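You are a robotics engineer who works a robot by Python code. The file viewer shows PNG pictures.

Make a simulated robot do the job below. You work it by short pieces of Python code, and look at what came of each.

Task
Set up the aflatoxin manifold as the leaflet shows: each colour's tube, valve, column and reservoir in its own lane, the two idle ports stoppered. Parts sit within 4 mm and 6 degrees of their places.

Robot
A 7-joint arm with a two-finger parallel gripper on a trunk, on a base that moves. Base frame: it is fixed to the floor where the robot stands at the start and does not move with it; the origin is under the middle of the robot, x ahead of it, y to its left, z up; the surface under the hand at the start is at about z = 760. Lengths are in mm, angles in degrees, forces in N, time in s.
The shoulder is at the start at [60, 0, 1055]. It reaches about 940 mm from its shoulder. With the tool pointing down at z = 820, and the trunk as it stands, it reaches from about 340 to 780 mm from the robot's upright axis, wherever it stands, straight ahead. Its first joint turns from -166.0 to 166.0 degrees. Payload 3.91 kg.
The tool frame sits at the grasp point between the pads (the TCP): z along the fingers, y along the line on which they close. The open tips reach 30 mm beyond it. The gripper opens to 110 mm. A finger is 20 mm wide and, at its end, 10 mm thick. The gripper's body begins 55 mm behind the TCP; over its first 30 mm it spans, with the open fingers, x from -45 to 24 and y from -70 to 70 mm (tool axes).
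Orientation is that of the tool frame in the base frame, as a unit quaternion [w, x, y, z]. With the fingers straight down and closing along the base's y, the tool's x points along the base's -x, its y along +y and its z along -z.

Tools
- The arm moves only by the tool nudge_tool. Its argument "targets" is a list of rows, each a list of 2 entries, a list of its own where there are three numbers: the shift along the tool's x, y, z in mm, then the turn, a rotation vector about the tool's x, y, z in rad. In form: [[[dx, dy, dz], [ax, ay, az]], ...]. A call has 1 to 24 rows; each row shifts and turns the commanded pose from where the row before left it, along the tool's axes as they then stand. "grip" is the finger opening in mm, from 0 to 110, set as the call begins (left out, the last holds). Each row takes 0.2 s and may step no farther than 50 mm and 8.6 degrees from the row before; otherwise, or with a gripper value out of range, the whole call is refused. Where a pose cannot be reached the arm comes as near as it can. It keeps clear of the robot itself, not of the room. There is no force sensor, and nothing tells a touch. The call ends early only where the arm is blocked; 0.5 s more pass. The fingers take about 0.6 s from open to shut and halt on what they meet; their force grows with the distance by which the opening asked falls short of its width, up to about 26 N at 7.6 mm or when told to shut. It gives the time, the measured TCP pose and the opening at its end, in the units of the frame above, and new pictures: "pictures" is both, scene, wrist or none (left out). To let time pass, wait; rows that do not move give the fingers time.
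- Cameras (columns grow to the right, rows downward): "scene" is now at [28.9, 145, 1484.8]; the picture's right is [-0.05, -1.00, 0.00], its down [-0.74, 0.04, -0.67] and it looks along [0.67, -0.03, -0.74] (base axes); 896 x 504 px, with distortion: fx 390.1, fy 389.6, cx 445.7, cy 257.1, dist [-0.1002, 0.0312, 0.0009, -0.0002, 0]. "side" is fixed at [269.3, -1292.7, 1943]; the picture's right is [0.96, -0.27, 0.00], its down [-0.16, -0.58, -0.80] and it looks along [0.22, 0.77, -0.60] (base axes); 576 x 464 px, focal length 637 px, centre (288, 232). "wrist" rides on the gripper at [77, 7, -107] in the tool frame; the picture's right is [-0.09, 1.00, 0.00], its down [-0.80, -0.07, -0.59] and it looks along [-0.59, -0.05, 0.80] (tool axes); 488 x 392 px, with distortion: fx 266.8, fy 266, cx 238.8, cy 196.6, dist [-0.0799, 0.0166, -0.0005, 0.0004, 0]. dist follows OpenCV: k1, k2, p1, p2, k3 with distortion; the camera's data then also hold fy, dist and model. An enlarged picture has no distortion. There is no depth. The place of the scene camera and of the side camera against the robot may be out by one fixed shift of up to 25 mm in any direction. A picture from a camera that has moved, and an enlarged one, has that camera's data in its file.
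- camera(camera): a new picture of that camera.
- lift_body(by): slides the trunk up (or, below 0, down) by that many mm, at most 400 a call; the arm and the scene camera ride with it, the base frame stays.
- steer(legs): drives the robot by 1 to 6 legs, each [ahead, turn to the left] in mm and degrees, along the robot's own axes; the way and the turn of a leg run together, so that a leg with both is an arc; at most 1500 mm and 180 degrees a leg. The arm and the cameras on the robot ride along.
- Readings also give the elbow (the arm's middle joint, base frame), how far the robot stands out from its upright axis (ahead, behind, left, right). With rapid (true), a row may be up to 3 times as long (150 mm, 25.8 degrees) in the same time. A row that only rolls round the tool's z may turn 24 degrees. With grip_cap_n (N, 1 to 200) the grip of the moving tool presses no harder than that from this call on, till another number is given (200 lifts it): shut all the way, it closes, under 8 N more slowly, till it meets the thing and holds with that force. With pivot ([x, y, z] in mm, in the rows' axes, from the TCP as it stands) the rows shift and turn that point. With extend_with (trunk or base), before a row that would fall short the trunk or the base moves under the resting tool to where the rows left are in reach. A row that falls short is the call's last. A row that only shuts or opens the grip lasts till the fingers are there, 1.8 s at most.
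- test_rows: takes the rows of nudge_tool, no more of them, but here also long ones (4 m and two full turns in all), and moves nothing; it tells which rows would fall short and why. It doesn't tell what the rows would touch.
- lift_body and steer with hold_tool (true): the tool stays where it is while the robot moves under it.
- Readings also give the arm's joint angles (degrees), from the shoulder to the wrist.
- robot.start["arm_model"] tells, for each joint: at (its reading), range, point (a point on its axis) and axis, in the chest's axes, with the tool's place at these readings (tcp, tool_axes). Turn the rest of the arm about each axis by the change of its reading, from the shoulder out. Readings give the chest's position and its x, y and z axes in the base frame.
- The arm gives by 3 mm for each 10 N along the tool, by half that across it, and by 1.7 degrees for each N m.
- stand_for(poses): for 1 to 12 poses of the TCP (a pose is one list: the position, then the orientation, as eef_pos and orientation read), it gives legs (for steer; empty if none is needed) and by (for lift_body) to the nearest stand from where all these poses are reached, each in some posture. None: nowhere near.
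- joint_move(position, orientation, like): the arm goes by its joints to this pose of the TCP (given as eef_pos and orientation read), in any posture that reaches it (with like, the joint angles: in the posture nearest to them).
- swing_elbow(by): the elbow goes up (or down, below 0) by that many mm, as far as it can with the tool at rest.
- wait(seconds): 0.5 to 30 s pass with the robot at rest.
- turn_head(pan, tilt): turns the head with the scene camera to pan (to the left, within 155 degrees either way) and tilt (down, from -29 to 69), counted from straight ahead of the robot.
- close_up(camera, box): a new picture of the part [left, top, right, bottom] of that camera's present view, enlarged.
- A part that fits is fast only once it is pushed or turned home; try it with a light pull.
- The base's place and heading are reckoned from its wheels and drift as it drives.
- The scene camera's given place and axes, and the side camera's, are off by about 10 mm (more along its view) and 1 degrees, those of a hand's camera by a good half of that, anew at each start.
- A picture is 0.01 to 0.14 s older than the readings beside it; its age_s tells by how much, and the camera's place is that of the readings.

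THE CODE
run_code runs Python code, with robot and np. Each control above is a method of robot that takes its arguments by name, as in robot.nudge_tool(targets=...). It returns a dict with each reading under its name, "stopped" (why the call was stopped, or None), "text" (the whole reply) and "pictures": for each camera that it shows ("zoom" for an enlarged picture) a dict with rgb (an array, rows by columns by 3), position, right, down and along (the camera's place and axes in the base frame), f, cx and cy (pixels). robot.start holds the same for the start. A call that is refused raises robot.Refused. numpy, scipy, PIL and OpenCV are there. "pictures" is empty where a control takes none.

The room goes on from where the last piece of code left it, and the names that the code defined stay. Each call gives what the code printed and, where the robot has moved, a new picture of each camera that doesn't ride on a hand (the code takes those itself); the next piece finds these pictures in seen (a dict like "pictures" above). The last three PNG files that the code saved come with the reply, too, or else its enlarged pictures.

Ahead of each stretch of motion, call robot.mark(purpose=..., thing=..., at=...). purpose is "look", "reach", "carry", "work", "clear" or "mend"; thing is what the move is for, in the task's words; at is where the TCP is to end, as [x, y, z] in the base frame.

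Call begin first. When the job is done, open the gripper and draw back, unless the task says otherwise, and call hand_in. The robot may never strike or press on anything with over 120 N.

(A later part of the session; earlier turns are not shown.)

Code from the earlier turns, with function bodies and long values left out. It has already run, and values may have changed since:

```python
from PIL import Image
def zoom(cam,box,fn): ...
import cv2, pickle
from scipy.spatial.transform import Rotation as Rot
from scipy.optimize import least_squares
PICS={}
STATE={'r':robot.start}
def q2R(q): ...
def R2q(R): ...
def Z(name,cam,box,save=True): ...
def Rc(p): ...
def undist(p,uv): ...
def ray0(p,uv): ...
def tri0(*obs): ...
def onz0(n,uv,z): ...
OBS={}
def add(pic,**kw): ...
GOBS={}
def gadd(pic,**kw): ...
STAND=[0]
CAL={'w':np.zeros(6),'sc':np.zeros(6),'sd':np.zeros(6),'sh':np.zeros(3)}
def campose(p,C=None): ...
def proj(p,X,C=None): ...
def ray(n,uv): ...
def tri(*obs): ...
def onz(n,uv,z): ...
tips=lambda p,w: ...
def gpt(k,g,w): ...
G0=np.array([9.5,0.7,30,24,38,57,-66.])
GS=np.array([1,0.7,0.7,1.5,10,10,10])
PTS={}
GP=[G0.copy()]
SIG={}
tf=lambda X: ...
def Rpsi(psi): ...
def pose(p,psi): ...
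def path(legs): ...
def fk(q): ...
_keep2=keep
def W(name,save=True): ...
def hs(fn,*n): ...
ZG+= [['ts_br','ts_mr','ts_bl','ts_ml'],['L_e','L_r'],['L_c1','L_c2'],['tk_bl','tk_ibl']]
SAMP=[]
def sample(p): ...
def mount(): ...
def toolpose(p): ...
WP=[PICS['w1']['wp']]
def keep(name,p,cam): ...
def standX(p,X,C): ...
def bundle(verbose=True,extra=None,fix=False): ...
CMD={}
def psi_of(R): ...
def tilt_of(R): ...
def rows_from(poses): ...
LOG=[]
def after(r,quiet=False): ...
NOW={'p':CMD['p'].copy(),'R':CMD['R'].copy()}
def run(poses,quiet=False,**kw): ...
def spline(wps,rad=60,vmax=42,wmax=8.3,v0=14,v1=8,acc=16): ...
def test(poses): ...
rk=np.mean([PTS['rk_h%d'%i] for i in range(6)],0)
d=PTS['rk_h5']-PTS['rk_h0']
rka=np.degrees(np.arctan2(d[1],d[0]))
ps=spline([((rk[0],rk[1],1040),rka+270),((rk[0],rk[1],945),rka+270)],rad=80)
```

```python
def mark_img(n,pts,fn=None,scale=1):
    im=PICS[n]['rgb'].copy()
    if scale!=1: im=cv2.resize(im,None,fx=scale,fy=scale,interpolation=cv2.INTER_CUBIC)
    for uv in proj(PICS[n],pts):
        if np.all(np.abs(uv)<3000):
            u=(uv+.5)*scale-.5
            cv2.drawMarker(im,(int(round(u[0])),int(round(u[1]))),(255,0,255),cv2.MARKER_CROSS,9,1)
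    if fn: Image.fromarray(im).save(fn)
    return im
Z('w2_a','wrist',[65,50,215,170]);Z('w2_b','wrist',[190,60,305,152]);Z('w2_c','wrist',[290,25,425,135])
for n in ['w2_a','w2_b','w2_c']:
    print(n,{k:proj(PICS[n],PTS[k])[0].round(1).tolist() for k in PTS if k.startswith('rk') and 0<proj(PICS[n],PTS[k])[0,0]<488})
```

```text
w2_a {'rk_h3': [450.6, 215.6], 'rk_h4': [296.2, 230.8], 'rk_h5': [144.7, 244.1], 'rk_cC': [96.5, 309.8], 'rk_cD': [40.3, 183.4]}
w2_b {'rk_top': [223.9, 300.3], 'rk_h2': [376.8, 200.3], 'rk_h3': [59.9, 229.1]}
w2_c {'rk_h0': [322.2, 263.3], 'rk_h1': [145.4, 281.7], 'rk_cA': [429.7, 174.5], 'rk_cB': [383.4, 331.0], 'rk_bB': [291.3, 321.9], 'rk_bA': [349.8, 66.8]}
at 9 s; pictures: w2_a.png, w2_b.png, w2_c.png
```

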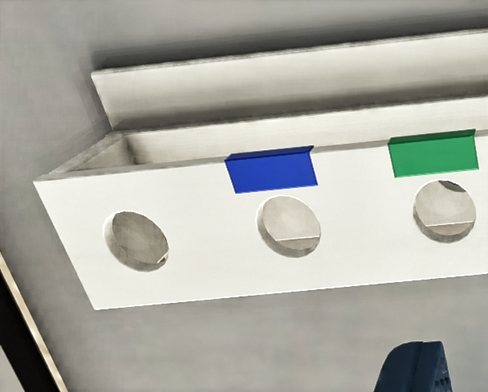

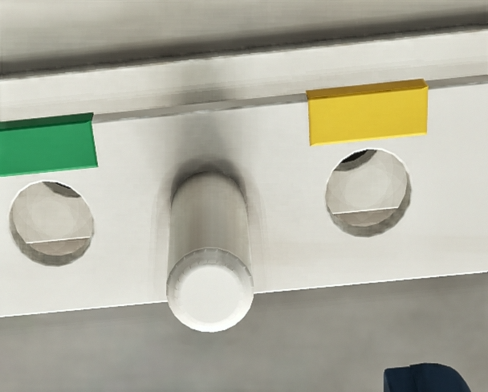

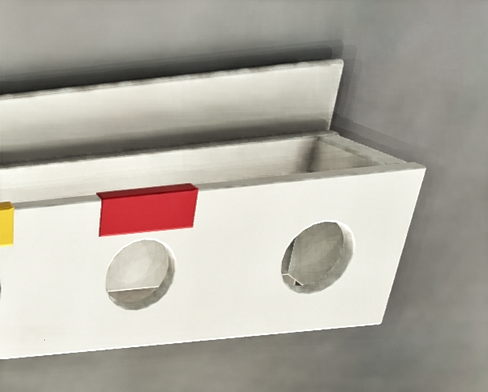

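```python
add('w2_a',rk_h5=(137,241),rk_h4=(289.5,226),rk_h3=(444.5,210.5),rk_cD=(33,182),rk_cC=(94,310))
add('w2_b',rk_h3=(52,223),rk_h2=(368.5,192.5),rk_top=(211,297))
add('w2_c',rk_h1=(140,274.5),rk_h0=(317,257.5),rk_cA=(426,168),rk_cB=(381,324),rk_bA=(343,60))
SIG['rk_top']=2;SIG['rk_bA']=2;SIG['rk_bB']=2
Z('w2_d','wrist',[230,190,312,256]);Z('w2_e','wrist',[165,140,247,206]);Z('w2_f','wrist',[260,135,342,201])
```

```text
at 9 s; pictures: w2_d.png, w2_e.png, w2_f.png
```

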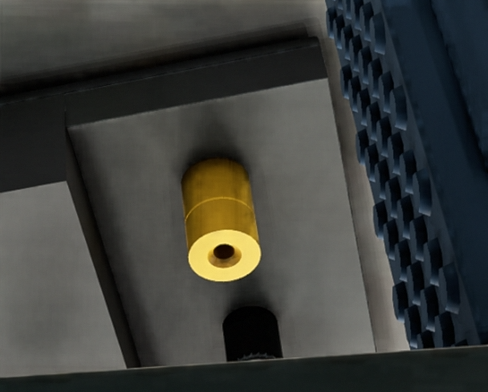

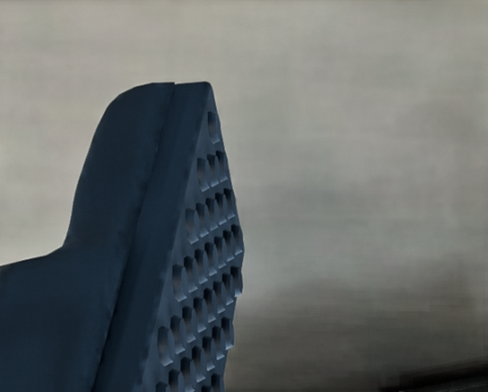

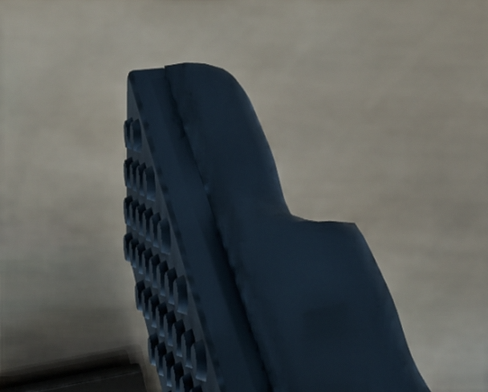

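```python
add('w2_d',v_y=(224.5,256),ts_fr=(327,78),ts_mr=(67,181))
gadd('w2_e',pMa=(210,82));gadd('w2_f',pPa=(128,71))
bundle()
for k in ['rk_top','rk_h0','rk_h5','rk_cA','rk_cB','rk_bA','rk_bB','tk_fl','tk_bl','tk_br','tk_ibl','tk_r','tk_b','v_g','v_y','t_y','c_y','L_e']: print(k,PTS[k])
rk=np.mean([PTS['rk_h%d'%i] for i in range(6)],0);d=PTS['rk_h5']-PTS['rk_h0'];rka=np.degrees(np.arctan2(d[1],d[0]));print(rk,rka)
u=d/np.linalg.norm(d);v=np.cross([0,0,1],u)
for k in ['rk_top','rk_h0','rk_h1','rk_h2','rk_h3','rk_h4','rk_h5','rk_cA','rk_cB','rk_bA','rk_bB']: print(k,np.array([(PTS[k]-rk)@u,(PTS[k]-rk)@v]))
print(toolpose(WP[0]),mount()[0],[s[0] for s in SAMP])
```

```text
s0_scene {'tb_fr': [5.0, -1.0]} 1.8; s0_side {} 0.6; s0_wrist {} 1.5; s1_cols {} 0.4; s1_lid {} 0.7; s1_tank {} 0.7; s1_tubes {} 0.4; sc_cols {} 0.5; sc_rack {'rk_cB': [3.0, -2.0]} 0.8; sc_tank {} 0.7; sd_cols {} 0.4; sd_leaf {} 0.9; sd_lid {} 0.9; sd_rack {'rk_cC': [-3.0, -1.0]} 0.9; sd_tank {'tk_bl': [3.0, 1.0]} 0.9; sd_tubes {'ts_mr': [-2.0, -1.0]} 0.7; w0_cols {'cs_fr': [1.0, 3.0]} 0.7; w0_tank {} 0.7; w1_a {} 0.4; w1_b {} 0.4; w1_c {} 0.6; w1_d {} 0.4; w2_a {} 0.4; w2_b {} 0.5; w2_c {} 0.3; w2_d {} 0.6;   g pPa sc_grip [ 3.2 -1.3]
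  g oMa sd_grip [ 1.4 -2.2]

 {'w': array([-2.82, -3.41,  3.49, -0.73,  0.13,  0.37]), 'sc': array([ 4.87, -1.61,  8.76, -0.5 , -0.65,  0.07]), 'sd': array([ 1.42,  0.75, -5.04,  0.35, -0.77, -0.46]), 'sh': array([14.3 , -9.98, -1.59]), 'st0': array([-1.03, -5.18,  0.39])} [  9.64   0.63  29.35  23.07  25.15  45.81 -64.04] cost 93.54873185772959
sd [0.11 0.47 0.78 0.05 0.03 0.05]
rk_top [ 982.02 -234.81  860.65]
rk_h0 [ 865.67 -282.6   815.45]
rk_h5 [1098.72 -188.16  815.42]
rk_cA [ 852.85 -308.95  815.42]
rk_cB [ 837.58 -272.25  815.1 ]
rk_bA [ 859.87 -325.43  762.89]
rk_bB [ 831.19 -256.41  762.25]
tk_fl [599.27 140.57 894.32]
tk_bl [692.88 172.96 894.33]
tk_br [ 796.6  -129.33  894.25]
tk_ibl [686.52 161.22 894.39]
tk_r [624.67  65.15 781.82]
tk_b [676.45 -85.94 781.89]
v_g [771.73 131.31 801.9 ]
v_y [897.38 -84.05 801.92]
t_y [848.02 118.42 865.09]
c_y [469.96 190.08 835.17]
L_e [885.52 290.58 809.51]
[ 982.23 -235.32  815.41] 22.059696341743933
rk_top [-0.01  0.55]
rk_h0 [-125.78   -0.04]
rk_h1 [-79.77   0.16]
rk_h2 [-33.91   0.02]
rk_h3 [33.97 -0.13]
rk_h4 [79.83  0.03]
rk_h5 [125.67  -0.04]
rk_cA [-147.56  -19.64]
rk_cB [-147.93   20.11]
rk_bA [-147.24  -37.56]
rk_bB [-147.9    37.19]
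(array([ 981.93, -236.72,  945.83]), array([[ 0.37, -0.93, -0.  ],
       [-0.93, -0.37, -0.  ],
       [ 0.  ,  0.  , -1.  ]])) [  76.73    7.4  -107.42] [array([  75.4,    7.4, -107.4]), array([  76.89,    7.48, -106.26]), array([  77.9 ,    7.31, -108.6 ])]
at 9 s; pictures: none, as the robot has not moved
```

```python
def sync():
    NOW['p'],NOW['R']=toolpose(WP[0]);CMD['p'],CMD['R']=NOW['p'].copy(),NOW['R'].copy()
def still(n=1): return [(CMD['p'].copy(),CMD['R'].copy())]*n
sync()
run(spline([((rk[0],rk[1],853),rka+270)],vmax=30))
mark_img('wlast',[PTS['rk_h%d'%i] for i in range(6)]+[PTS['rk_top']],'a.png',2)
Z('w3_a','wrist',[180,140,320,252],False);mark_img('w3_a',[PTS['rk_h%d'%i] for i in range(6)]+[PTS['rk_top'],[*rk[:2],860.6]],'b.png',2);
```

```text
t=10.9 stopped None tool [ 983.25 -233.56  852.5 ] psi 291.95 tilt [-0.05 -0.04] -cmd [ 1.01  1.76 -0.5 ] read [982.1, -232.6, 853.6] grip 44.0 q [25.5, 51.8, -9.4, 80.5, 9.8, 48.5, -130.3]
at 11 s; pictures: scene, side, a.png, b.png
```

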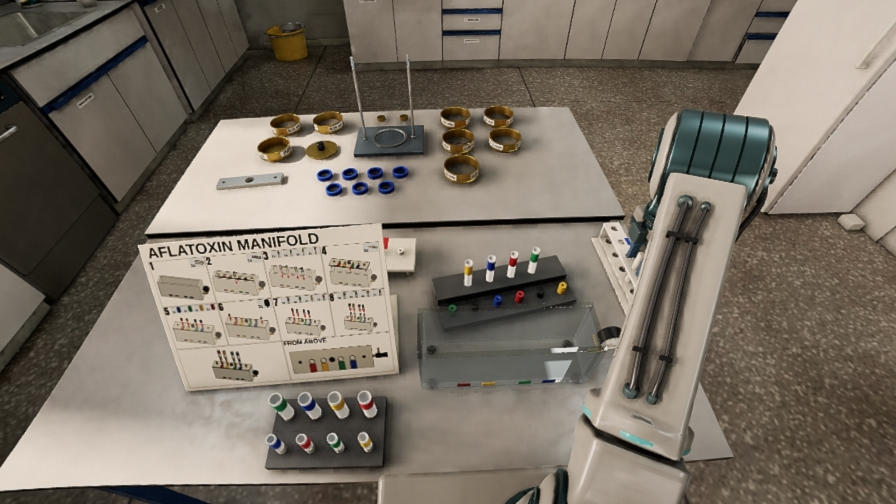

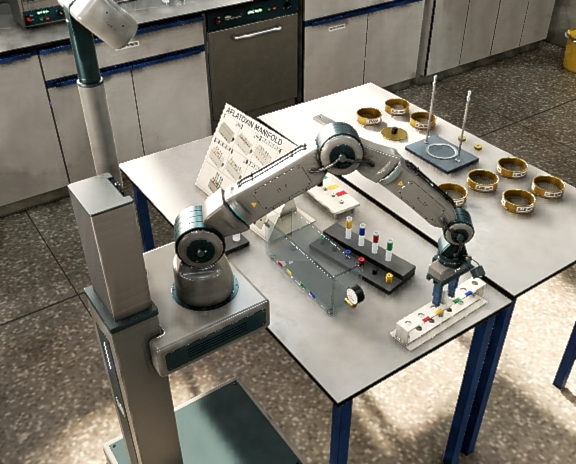

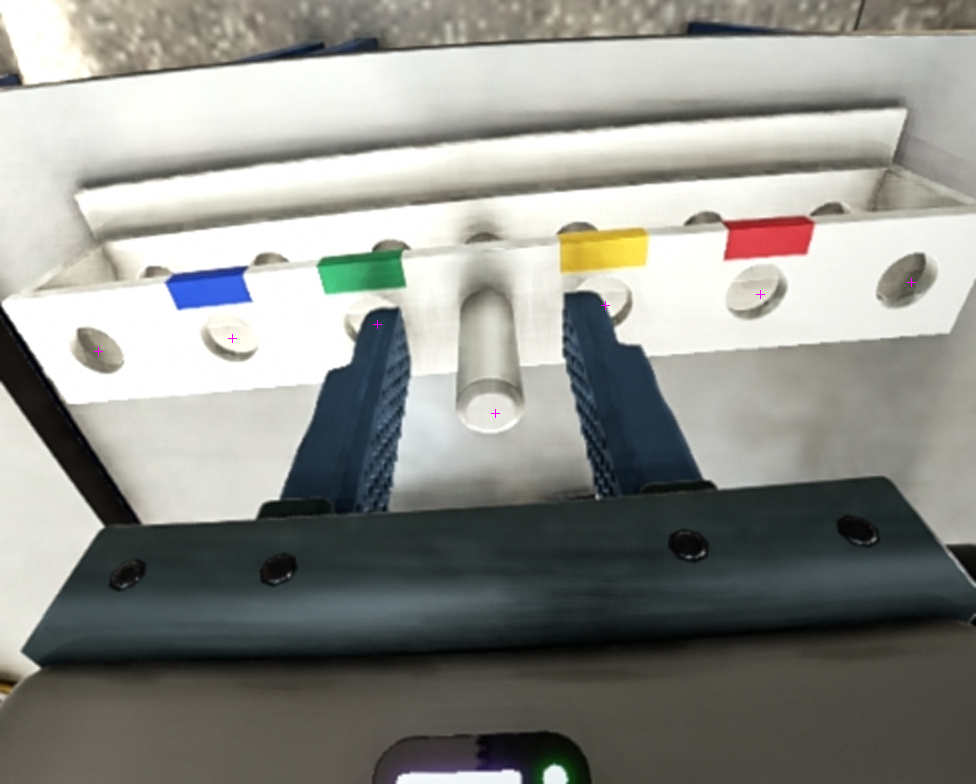

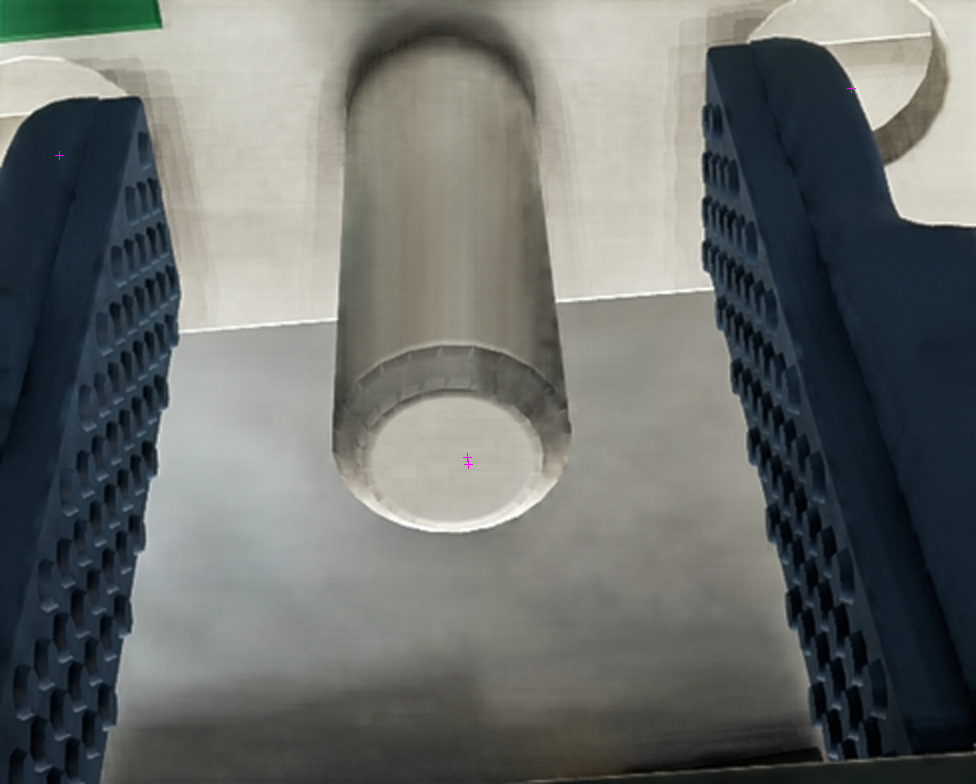

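```python
print(seen['scene']['position'],Rc(seen['scene']).round(4).tolist());print(PICS['s1_tank']['position'],Rc(PICS['s1_tank']).round(4).tolist())
print([ (s[0].round(2).tolist(),(s[1]*SAMP[0][1].inv()).as_rotvec(degrees=True).round(2).tolist()) for s in SAMP])
print(STATE['r']['text'])
Z('w3_l','wrist',[20,115,190,215]);Z('w3_r','wrist',[345,85,488,190])
for n in ['w3_l','w3_r']:
    print(n,{k:proj(PICS[n],PTS[k])[0].round(1).tolist() for k in PTS if k.startswith('rk') and 0<proj(PICS[n],PTS[k])[0,0]<488})
```

```text
[ 310.8   16.5 1485.3] [[0.2885, -0.7127, 0.6394], [-0.9575, -0.2146, 0.1928], [-0.0001, -0.6679, -0.7443]]
[ 310.6   16.8 1484.8] [[0.2887, -0.7125, 0.6395], [-0.9574, -0.2149, 0.1928], [0.0001, -0.6679, -0.7442]]
[([75.4, 7.4, -107.4], [0.0, 0.0, 0.0]), ([76.89, 7.48, -106.26], [0.2, -0.06, 0.06]), ([77.9, 7.31, -108.6], [-0.1, 0.01, -0.06]), ([78.44, 6.24, -106.0], [-0.05, 0.02, -0.04])]
time: 10.9
eef_pos: [982.1, -232.6, 853.6]
orientation: [0.0, 0.829, -0.56, 0.0]
grip_width: 44.0
joint angles: [25.5, 51.8, -9.4, 80.5, 9.8, 48.5, -130.3]
elbow: [707.6, -151.0, 1261.9]
joints allow a turn about the tool's z of: [330.0, -80.0]
trunk travel left (down, up): [-500.0, 110.0]
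robot x, y, heading: [329.8, -130.3, 19.7]
stands out: [637.0, 253.0, 258.0, 419.0]
chest position: [332.2, -129.0, 1055.4]
chest axes: [[0.9421, 0.3352, 0.0], [-0.3352, 0.9421, 0.0001], [0.0, -0.0001, 1.0]]
head pan, tilt: [-2.8, 48.1]
w3_l {'rk_h3': [482.8, 192.3], 'rk_h4': [284.0, 210.0], 'rk_h5': [90.7, 226.4], 'rk_cC': [48.1, 301.0]}
w3_r {'rk_h0': [365.3, 210.3], 'rk_h1': [111.7, 232.8], 'rk_cB': [436.8, 292.8], 'rk_bB': [255.0, 246.4], 'rk_bA': [375.4, -74.0]}
at 11 s; pictures: w3_l.png, w3_r.png
```

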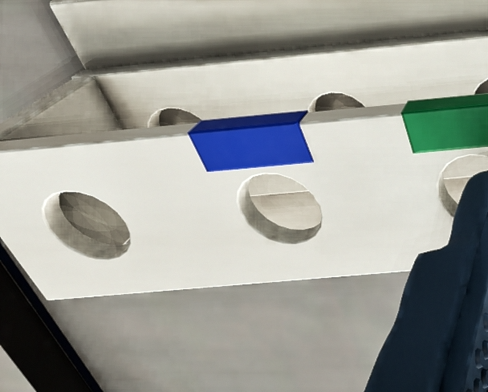

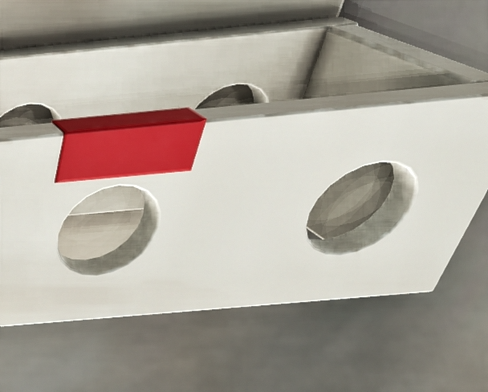

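```python
add('w3_l',rk_h5=(86.5,225),rk_h4=(280,208),rk_cC=(46,300))
add('w3_r',rk_h1=(108,229.5),rk_h0=(361.5,207),rk_cB=(432,291))
add('w3_a',rk_top=(454/2,460/2))
def pnp(pics,rot=0.05):
    ob=[(n,k,OBS[k][n]) for n in pics for k in OBS if n in OBS[k] and k in PTS]
    def f(x):
        r=[]
        for n,k,uv in ob:
            p=dict(PICS[n]);p['position']=p['position']+x[:3];R=Rot.from_rotvec(np.radians(x[3:])).as_matrix()@Rc(p)
            p['right'],p['down'],p['along']=R.T
            r.append((proj(p,PTS[k])[0]-uv)/SIG.get(k,1))
        return np.r_[np.concatenate(r),x[3:]/rot,x[:3]/3]
    s=least_squares(f,np.zeros(6));return s.x,np.abs(s.fun).max()
x2,e2=pnp(['w2_a','w2_b','w2_c']);x3,e3=pnp(['w3_l','w3_r','w3_a']);print(x2,e2,x3,e3)
t2=toolpose(PICS['w2_a']['wp'])[0];t3=toolpose(PICS['w3_l']['wp'])[0]
print('seen move',t3+x3[:3]-t2-x2[:3],'camera readings',t3-t2,'commanded',CMD['p']-np.array([981.93,-236.72,945.83]))
print('tool true',t3+x3[:3],rk)
```

```text
[-0.    0.    0.03  0.    0.01 -0.02] 0.6583989409341484 [-0.89  0.08  0.23  0.    0.01 -0.02] 1.171048792544184
seen move [  0.81   2.92 -93.5 ] camera readings [  1.7    2.84 -93.7 ] commanded [  0.3    1.4  -92.83]
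tool true [ 982.36 -233.48  852.73] [ 982.23 -235.32  815.41]
at 11 s; pictures: none, as the robot has not moved
```

```python
sync()
run(still(1),grip=0)
W('w4');
```

```text
t=11.8 stopped None tool [ 983.28 -232.97  852.41] psi 291.95 tilt [-0.06 -0.04] -cmd [ 0.03  0.6  -0.08] read [982.4, -232.1, 853.3] grip 15.9 q [25.5, 51.8, -9.4, 80.5, 9.8, 48.5, -130.2]
at 12 s; pictures: scene, side, w4.png
```

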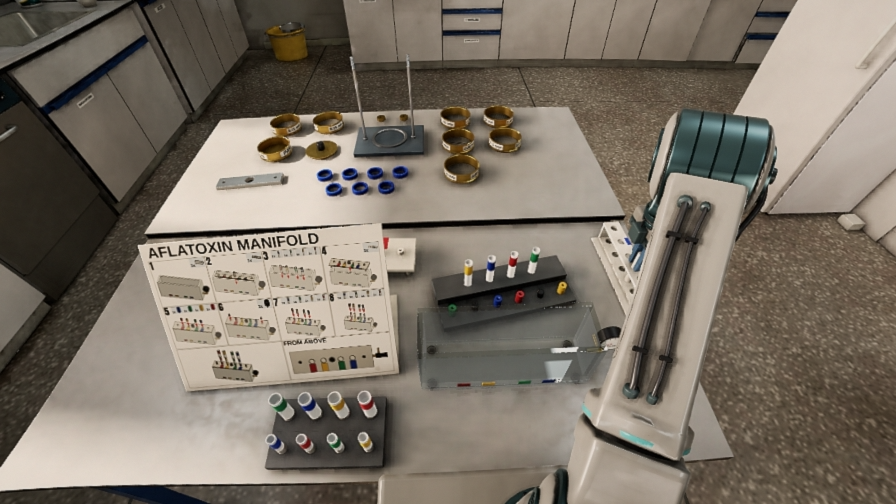

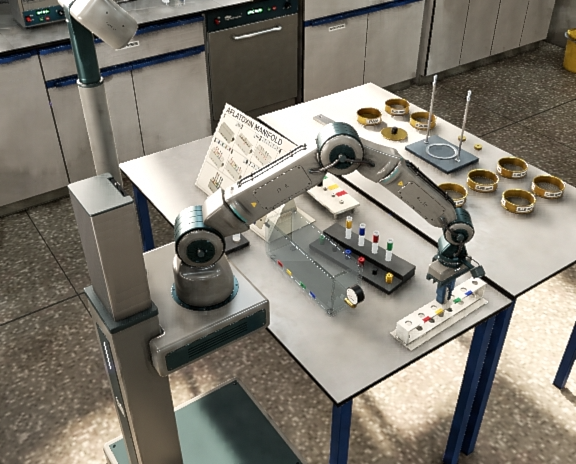

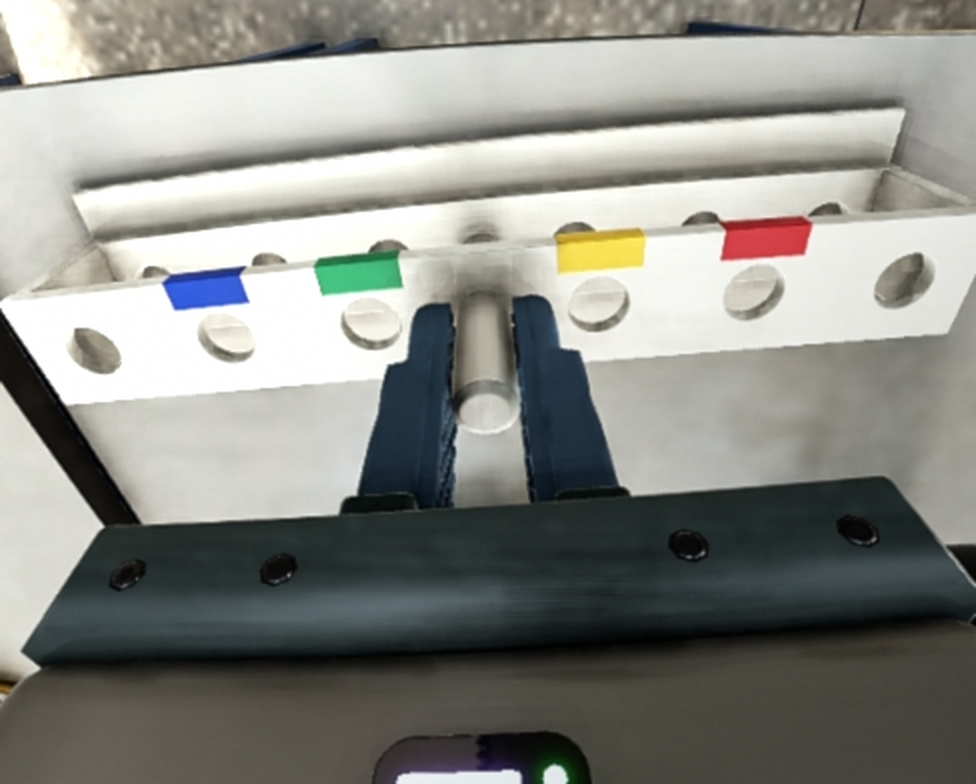

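```python
tk=(PTS['tk_fl']+PTS['tk_br'])/2;tka=18.93
A_=np.array([np.cos(np.radians(tka)),np.sin(np.radians(tka)),0]);L_=np.array([-A_[1],A_[0],0])
g=tk+1.7*A_
sync();p0=CMD['p']
ps=spline([((p0[0],p0[1],1030),292),((g[0],g[1],1030),tka+180),((g[0],g[1],1000),tka+180)],rad=[70,25],vmax=40,v0=10)
print(len(ps))
robot.mark(purpose='carry',thing='tube rack',at=[float(g[0]),float(g[1]),866])
run(ps)
W('w5');
```

```text
18
t=16.0 stopped None tool [699.2    6.02 999.94] psi 198.92 tilt [0.23 0.04] -cmd [-0.34 -0.15 -0.06] read [698.0, 7.3, 999.8] grip 15.9 q [-17.0, 3.6, -16.6, 133.0, 1.5, 43.3, 0.0]
at 16 s; pictures: scene, side, w5.png
```

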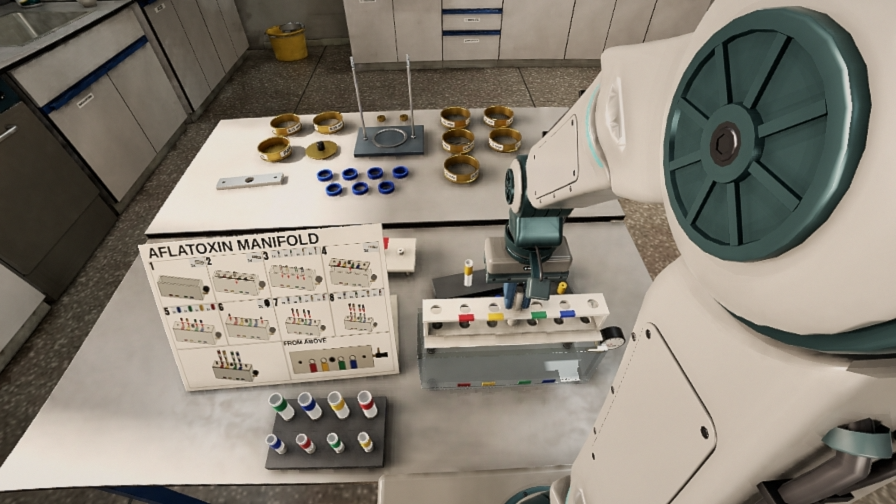

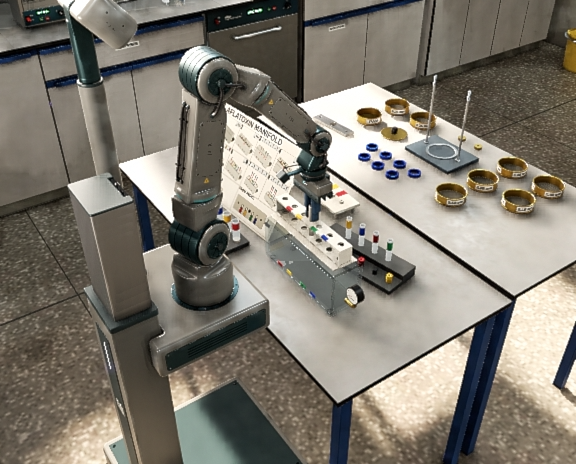

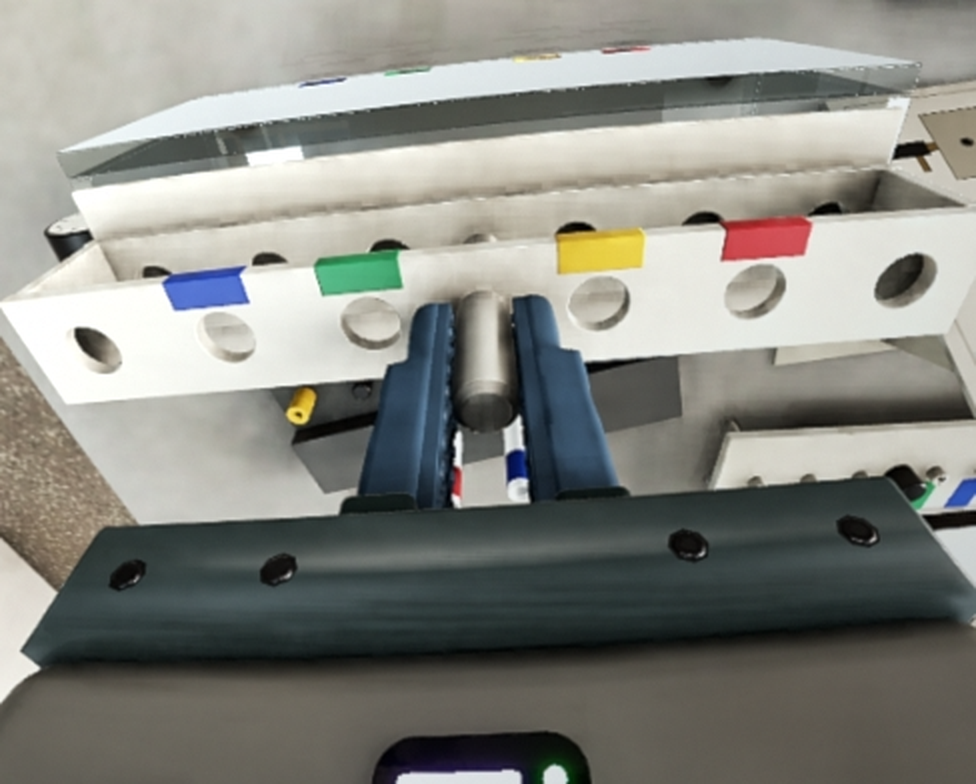

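```python
Z('w5_l','wrist',[10,55,100,127]);Z('w5_r','wrist',[395,15,485,87]);Z('s5','scene',[410,275,630,399])
for n in ['w5_l','w5_r']: print(n,proj(PICS[n],[PTS['tk_fl'],PTS['tk_br']+PTS['tk_fl']-PTS['tk_bl']]))
```

```text
w5_l [[2290.63 -117.99]
 [  91.09  115.7 ]]
w5_r [[  363.59    91.14]
 [-1794.53   320.43]]
at 16 s; pictures: w5_l.png, w5_r.png, s5.png
```

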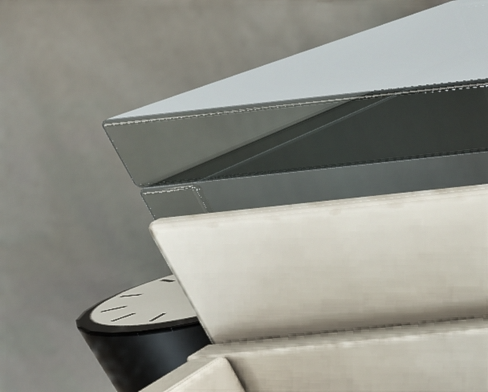

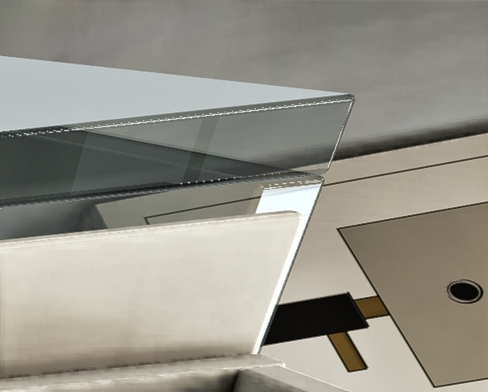

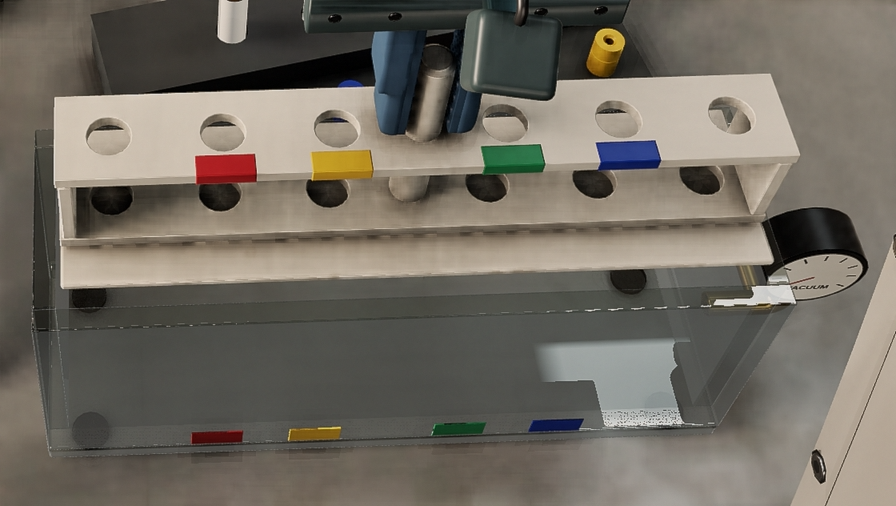

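```python
def tkf(X): return np.array([(X-tk)@A_,(X-tk)@L_,X[2]])
print('outer',tkf(onz('w5_l',(102,121),894.3)),tkf(onz('w5_r',(355,95),894.3)))
print('inner',tkf(onz('w5_l',(199,185),894.3)),tkf(onz('w5_r',(262,183),894.3)))
print('rack base wrist',[ (tkf(onz('w5_l',(149,224),z)),tkf(onz('w5_r',(301,213),z))) for z in (908,910.5)])
print('rack base tri',tkf(tri(('w5_l',(149,224)),('s5',(774,262)))[0]),tkf(tri(('w5_r',(301,213)),('s5',(61,288)))[0]))
print('scene holes',[tkf(onz('s5',uv,962.7)) for uv in [(108.5,135.5),(223,132),(337,128),(505,122.5),(618,119),(732,115)]])
print('wrist holes',[tkf(onz('w5',(uv[0]/2,uv[1]/2),962.7)) for uv in [(905,280),(754,291),(599,303),(371,323),(226,337),(94,350)]])
print('ibl',tkf(PTS['tk_ibl']),tkf(PTS['tk_bl']),tkf(PTS['tk_br']),tkf(PTS['tk_fl']))
print('scene fr',tkf(onz('s5',(796,303),894.3)),tkf(onz('s5',(32,331),894.3)))
```

```text
outer [ -48.66 -158.68  894.3 ] [-49.18 158.67 894.3 ]
inner [ -38.51 -149.17  894.3 ] [-39.21 149.94 894.3 ]
rack base wrist [(array([ -36.52, -149.48,  908.  ]), array([-37.48, 147.16, 908.  ])), (array([ -37.05, -147.5 ,  910.5 ]), array([-37.99, 145.31, 910.5 ]))]
rack base tri [ -36.89 -148.67  908.56] [-37.6  147.38 907.45]
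scene holes [array([ -0.63, 125.62, 962.7 ]), array([ -0.66,  79.6 , 962.7 ]), array([ -0.45,  33.66, 962.7 ]), array([ -0.33, -34.22, 962.7 ]), array([ -0.34, -79.97, 962.7 ]), array([  -0.13, -126.29,  962.7 ])]
wrist holes [array([ -1.04, 124.75, 962.7 ]), array([ -0.89,  78.87, 962.7 ]), array([ -0.77,  33.23, 962.7 ]), array([ -0.43, -34.48, 962.7 ]), array([ -0.15, -80.39, 962.7 ]), array([  -0.02, -125.84,  962.7 ])]
ibl [ 39.68 150.89 894.39] [ 49.5  159.93 894.33] [  49.55 -159.66  894.25] [-49.55 159.66 894.32]
scene fr [ -48.74 -158.37  894.3 ] [-50.02 159.85 894.3 ]
at 16 s; pictures: none, as the robot has not moved
```

```python
def z_on_vertical(n,uv,xy):
    o,d=ray(n,uv);t=((np.array(xy[:2])-o[:2])@d[:2])/(d[:2]@d[:2]);X=o+t*d;return X[2],np.linalg.norm(X[:2]-xy[:2])
print(z_on_vertical('w1_d',(254,251),PTS['tk_ibl']))
for uv in [(74,228),(74,237)]: print(z_on_vertical('s1_tank',uv,PTS['tk_ibl']))
sync();p0=CMD['p']+0.3*A_+0.4*L_
run(spline([((p0[0],p0[1],872),tka+180-0.12)],vmax=22,v0=8,v1=4,acc=8))
W('w6');
```

```text
(np.float64(774.1235349098904), np.float64(1.0989734005319032))
(np.float64(790.6118963510748), np.float64(3.2906936251299546))
(np.float64(782.0311084828372), np.float64(2.9088343451427))
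t=18.2 stopped None tool [699.4    6.34 871.64] psi 198.94 tilt [-0.33 -0.06] -cmd [ 0.05 -0.15 -0.36] read [699.0, 6.5, 870.8] grip 15.9 q [-12.6, 22.6, -12.9, 138.2, 14.2, 20.6, -12.1]
at 18 s; pictures: scene, side, w6.png
```

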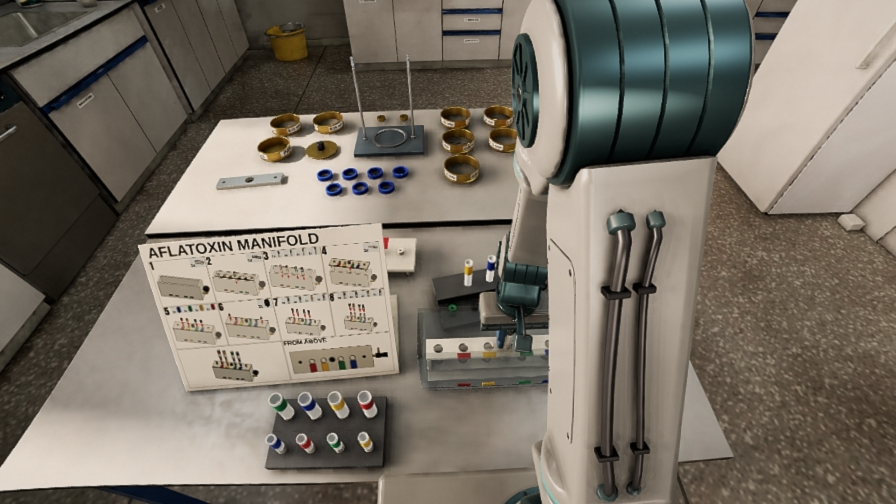

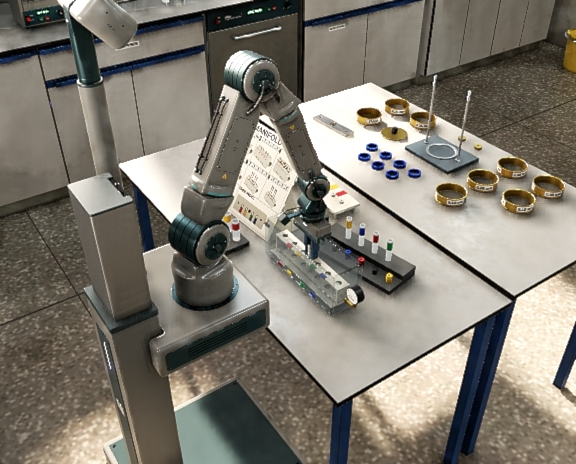

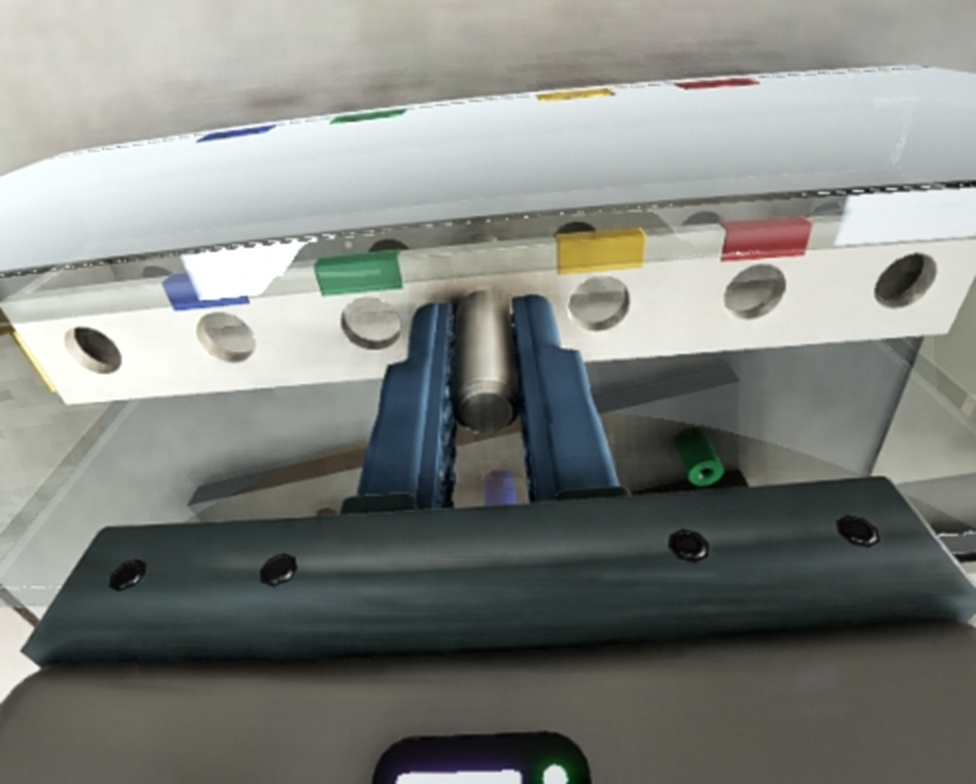

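```python
def dz(*steps):
    out=[];p=CMD['p'].copy()
    for s in steps:
        p=p+[0,0,s];out.append((p.copy(),CMD['R'].copy()))
    return out
sync()
run(dz(-3.5,-3,-2,-1))
W('w7',False)
def diffimg(a,b,box):
    A=cv2.cvtColor(PICS[a]['rgb'],cv2.COLOR_RGB2GRAY).astype(np.float32)[box[1]:box[3],box[0]:box[2]]
    B=cv2.cvtColor(PICS[b]['rgb'],cv2.COLOR_RGB2GRAY).astype(np.float32)[box[1]:box[3],box[0]:box[2]]
    return cv2.phaseCorrelate(A,B,cv2.createHanningWindow(A.shape[::-1],cv2.CV_32F))
print(diffimg('w6','w7',(350,128,405,168)))
```

```text
t=19.0 stopped None tool [699.29   7.   865.98] psi 198.99 tilt [-0.1  -0.03] -cmd [-0.12  0.66  3.85] read [696.5, 6.5, 865.0] grip 15.9 q [-12.0, 23.6, -12.1, 138.4, 14.9, 19.1, -12.6]
((-0.06341216836151276, -0.03198385977609419), 1.05218164285024)
at 19 s; pictures: scene, side
```

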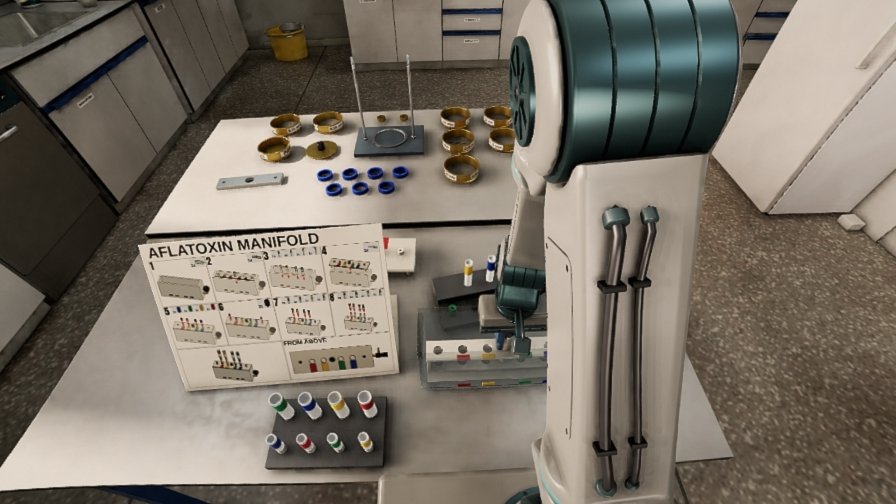

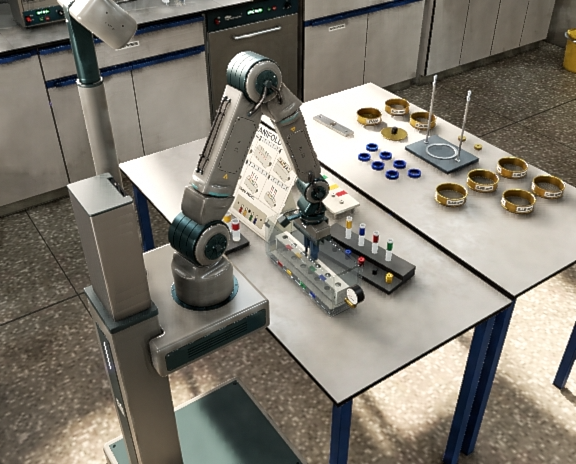

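```python
import time
robot.mark(purpose='clear',thing='tube rack',at=[699,7,950])
run(dz(2.5),grip=34)
p0=CMD['p'].copy();T=PTS['t_r']
PSI=tka+270
robot.mark(purpose='reach',thing='red tube',at=[float(T[0]),float(T[1]),860])
ps=spline([((p0[0],p0[1],960),tka+180),((T[0],T[1],960),PSI),((T[0],T[1],915),PSI)],rad=[28,35]);print(len(ps))
run(ps)
W('w8');
```

```text
t=20.0 stopped None tool [699.08   7.03 865.78] psi 198.98 tilt [-0.09 -0.03] -cmd [-0.33  0.69  1.14] read [696.6, 6.6, 864.9] grip 33.5 q [-12.0, 23.6, -12.1, 138.4, 14.9, 19.1, -12.6]
16
t=23.7 stopped None tool [898.22  30.14 916.  ] psi 288.68 tilt [ 0.37 -0.15] -cmd [-0.38 -2.15  1.  ] read [898.4, 32.0, 915.4] grip 33.5 q [4.3, 35.8, 0.3, 99.3, -0.5, 44.6, -92.7]
at 24 s; pictures: scene, side, w8.png
```

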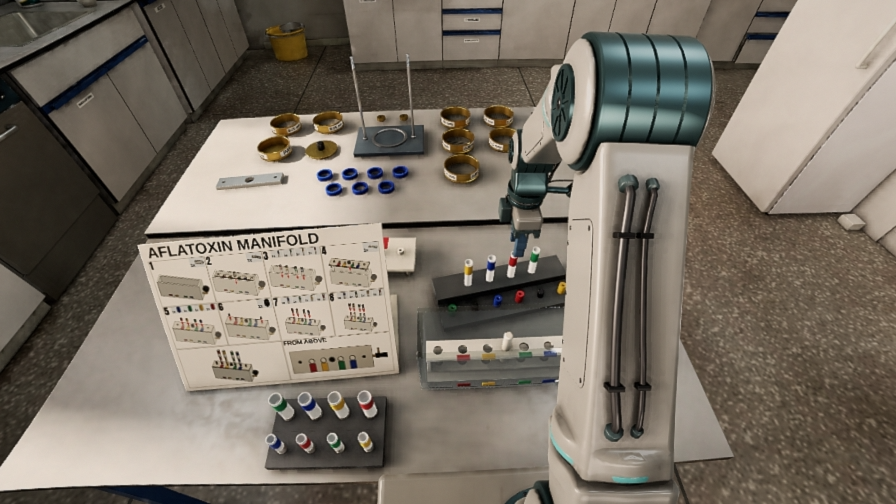

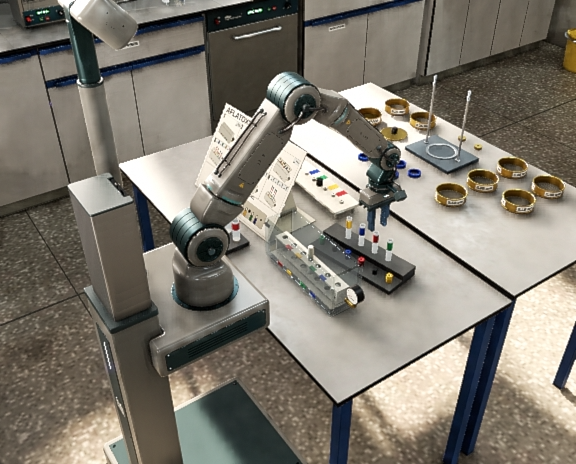

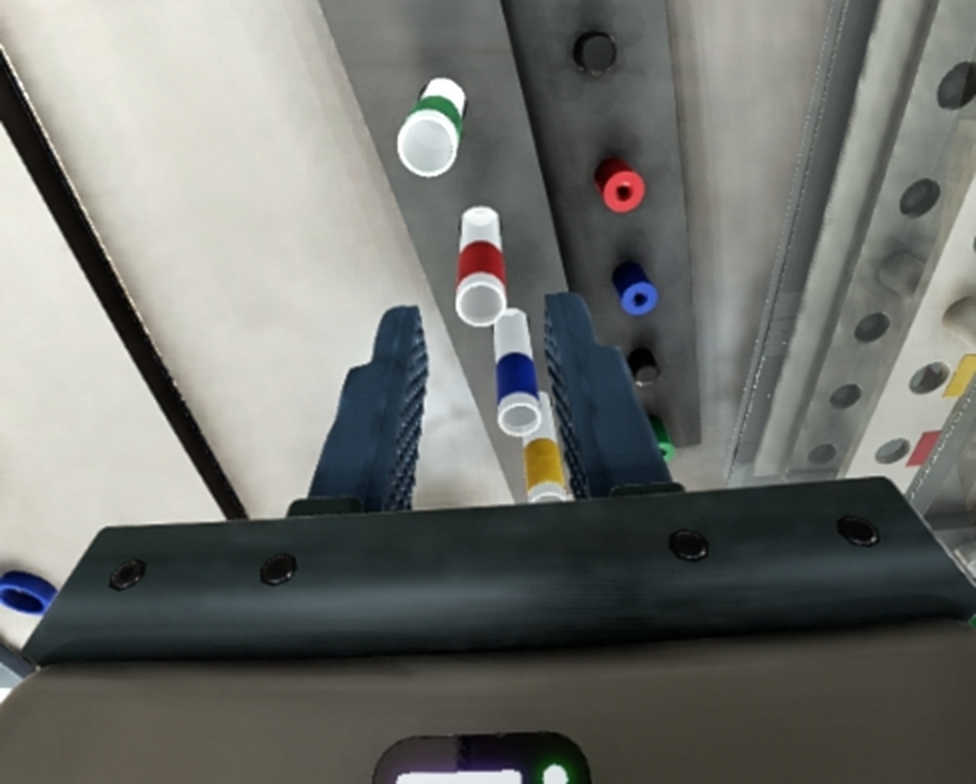

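```python
from scipy.ndimage import map_coordinates,gaussian_filter
def ZA(name,X,half=18,cam='wrist',save=False):
    """enlarged picture around the point X, about +-half mm"""
    full=PICS['wlast'] if cam=='wrist' else FULL[cam]
    uv=proj(full,X)[0];d=np.linalg.norm(np.array(X)-campose(full)[0])
    H,Wd=full['rgb'].shape[:2]
    hh=max(half*full['f']/d,H/12);hw=hh*Wd/H
    c=np.clip(uv,[hw,hh],[Wd-hw,H-hh])
    return Z(name,cam,[c[0]-hw,c[1]-hh,c[0]+hw,c[1]+hh],save)
FULL={}
def circ(c,r,ang,R=np.eye(3)): return np.array(c)+r*(np.outer(np.cos(ang),R[:,0])+np.outer(np.sin(ang),R[:,1]))
def fitcirc(n,c,r,search=2.0,arc=None,free_r=True,pol=0,R=np.eye(3),rs=0.25,coarse=True):
    """fit a level circle near c (radius r) to the edges; returns centre, radius, share of inliers"""
    p=PICS[n];im=gaussian_filter(p['rgb'].astype(float),(0.8,0.8,0))
    ang=np.linspace(0,2*np.pi,90,endpoint=False) if arc is None else np.radians(np.concatenate([np.arange(a,b,4.) for a,b in np.reshape(arc,(-1,2))]))
    c=np.array(c,float)
    def samp(P):
        uv=proj(p,P.reshape(-1,3));return np.stack([map_coordinates(im[...,k],[uv[:,1],uv[:,0]],order=1,mode='nearest') for k in range(3)],-1).reshape(*P.shape[:-1],3)
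    dirs=circ([0,0,0],1,ang,R)
    def strength(dv):
        if pol: return np.maximum(pol*dv.mean(-1)*1.7,0)
        return np.linalg.norm(dv,axis=-1)
    if coarse:
        g=np.arange(-search,search+.01,0.15);G=np.array([a*R[:,0]+b*R[:,1] for a in g for b in g])
        P=c+G[:,None,:];s=strength(samp(P+(r+.2)*dirs)-samp(P+(r-.2)*dirs))
        c=c+G[np.argmax(np.sqrt(np.minimum(s,60)).mean(1))]
    rr=r
    for w in (0.6,0.35):
        t=np.arange(-w-.1,w+.1,0.02);V=samp(c+(rr+t)[None,:,None]*dirs[:,None,:])
        s=strength(V[:,6:]-V[:,:-6]);tt=t[3:-3];k=s.argmax(1);m=s.max(1);E=c+(rr+tt[k])[:,None]*dirs
        ok=(m>3)&(k>0)&(k<len(tt)-1)
        if ok.sum()<8: return c,rr,0.
        wt=np.sqrt(np.minimum(m[ok],30)/30)
        f=lambda x:np.r_[(np.linalg.norm(E[ok]-(c+x[0]*R[:,0]+x[1]*R[:,1]),axis=1)-x[2])*wt/0.05,(x[2]-r)/(rs if free_r else 0.005)]
        x=least_squares(f,[0,0,rr],loss='cauchy').x;c=c+x[0]*R[:,0]+x[1]*R[:,1];rr=x[2]
    e=np.abs(np.linalg.norm(E-c,axis=1)-rr)
    return c,rr,float(((e<0.12)&ok).mean())
def draw(n,circs,scale=1):
    im=PICS[n]['rgb'].copy()
    if scale!=1: im=cv2.resize(im,None,fx=scale,fy=scale,interpolation=cv2.INTER_CUBIC)
    for cr in circs:
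        c,r=cr[:2];R=cr[2] if len(cr)>2 and np.ndim(cr[2])==2 else np.eye(3)
        for uv in proj(PICS[n],np.r_[circ(c,r,np.linspace(0,2*np.pi,28,endpoint=False),R),[c]]):
            u=(uv+.5)*scale-.5
            if np.all(np.abs(u)<5000): cv2.circle(im,(int(round(u[0]*8)),int(round(u[1]*8))),9,(255,0,255),-1,cv2.LINE_AA,3)
    return im
def sheet(ims,fn='a.png'):
    h=max(i.shape[0] for i in ims);Image.fromarray(np.hstack([np.pad(i,((0,h-i.shape[0]),(0,0),(0,0))) for i in ims])).save(fn)
ims=[]
for k,rad in [('t_g',8),('t_r',8),('t_b',8),('v_r',8),('v_b',8),('s_2',7)]:
    n='w8_'+k;ZA(n,PTS[k],14);c,r,q=fitcirc(n,PTS[k],rad,3,rs=1);print(k,c-PTS[k],round(r,2),q);ims.append(draw(n,[(c,r)]))
sheet(ims[:3],'a.png');sheet(ims[3:],'b.png')
```

```text
t_g [0.97 0.8  0.  ] 8.05 0.7555555555555555
t_r [0.64 1.23 0.  ] 8.04 0.6888888888888889
t_b [0.48 1.67 0.  ] 8.04 0.7444444444444445
v_r [0.31 0.25 0.  ] 8.03 1.0
v_b [-0.01  0.59  0.  ] 8.03 0.9888888888888889
s_2 [0.86 0.16 0.  ] 7.0 0.7666666666666667
at 24 s; pictures: a.png, b.png
```

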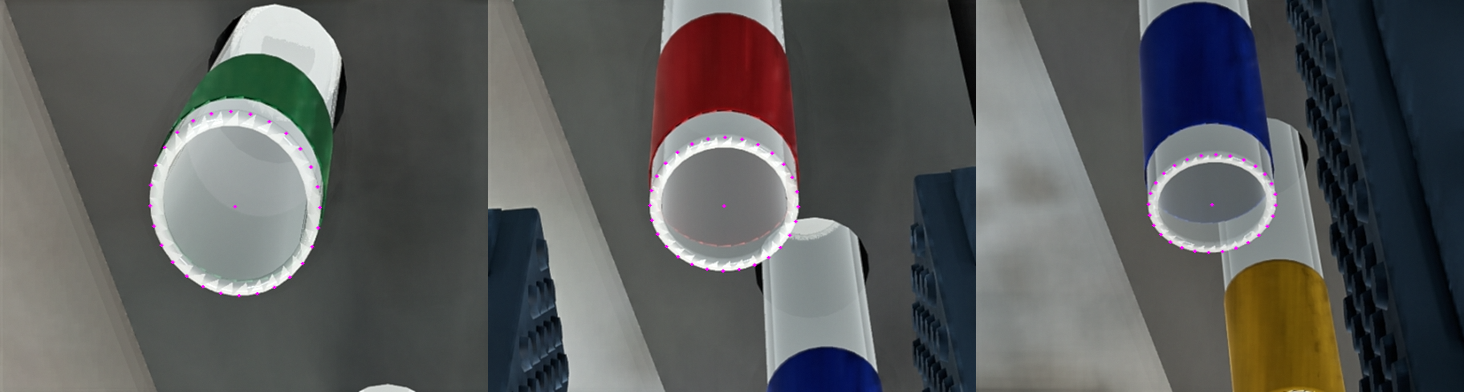

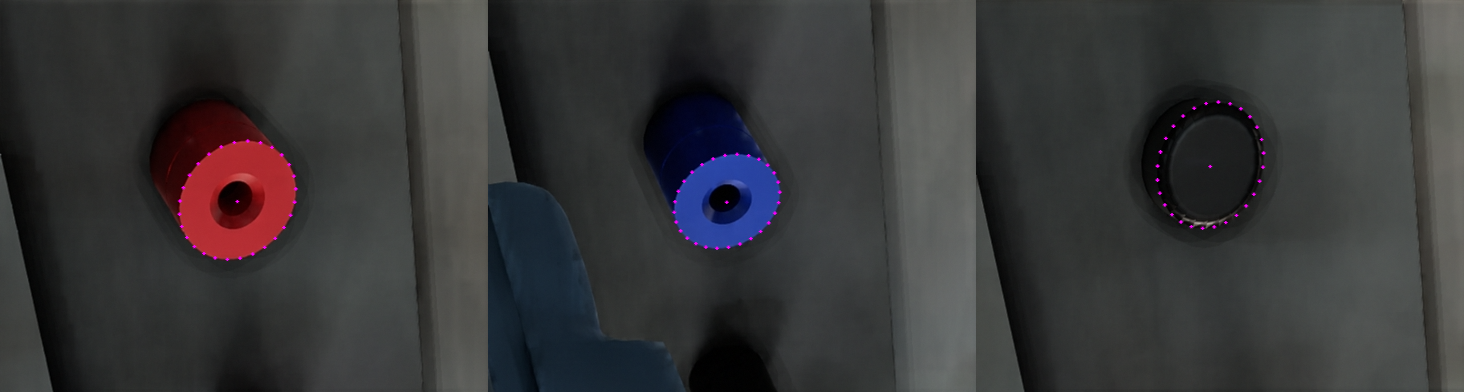

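```python
def meas(X,rad,half=14,search=3,**kw):
    n='m%d'%len(PICS);ZA(n,X,half);c,r,q=fitcirc(n,X,rad,search,**kw);return c,r,q,draw(n,[(c,r)]),n
def intool(X): t,R=toolpose(WP[0]);return R.T@(np.array(X)-t)
def descend(X,z,psi,**kw):
    sync();return run(spline([((X[0],X[1],z),psi)],vmax=22,v0=10,v1=5,acc=10),**kw)
c,r,q,im,n=meas(PTS['t_r']+[0,0,0.8],8);print(c,r,q)
descend(c,c[2]-5,PSI)
c1,r,q,im1,n=meas(c,8);print('before',intool(c1),r,q)
run(still(),grip=11)
c2,r,q,im2,n=meas(c1,8,half=22);print('after',intool(c2),r,q)
sheet([im1,im2])
```

```text
[899.31  33.12 865.86] 8.005020078382522 0.6888888888888889
t=25.1 stopped None tool [897.87  33.74 859.25] psi 289.13 tilt [-0.39  0.16] -cmd [-1.44  0.62 -1.61] read [896.4, 35.4, 860.2] grip 33.5 q [4.7, 41.5, 1.1, 99.6, -0.6, 39.1, -92.9]
before [ 3.26 -1.91 -6.64] 7.753817528579054 0.7333333333333333
t=25.8 stopped None tool [898.    34.14 859.54] psi 289.14 tilt [-0.3   0.19] -cmd [-1.31  1.02 -1.32] read [896.7, 35.7, 860.4] grip 15.0 q [4.7, 41.5, 1.1, 99.6, -0.6, 39.0, -92.9]
after [ 3.15 -0.95 -6.34] 7.774364624980084 0.7
at 26 s; pictures: scene, side, a.png
```

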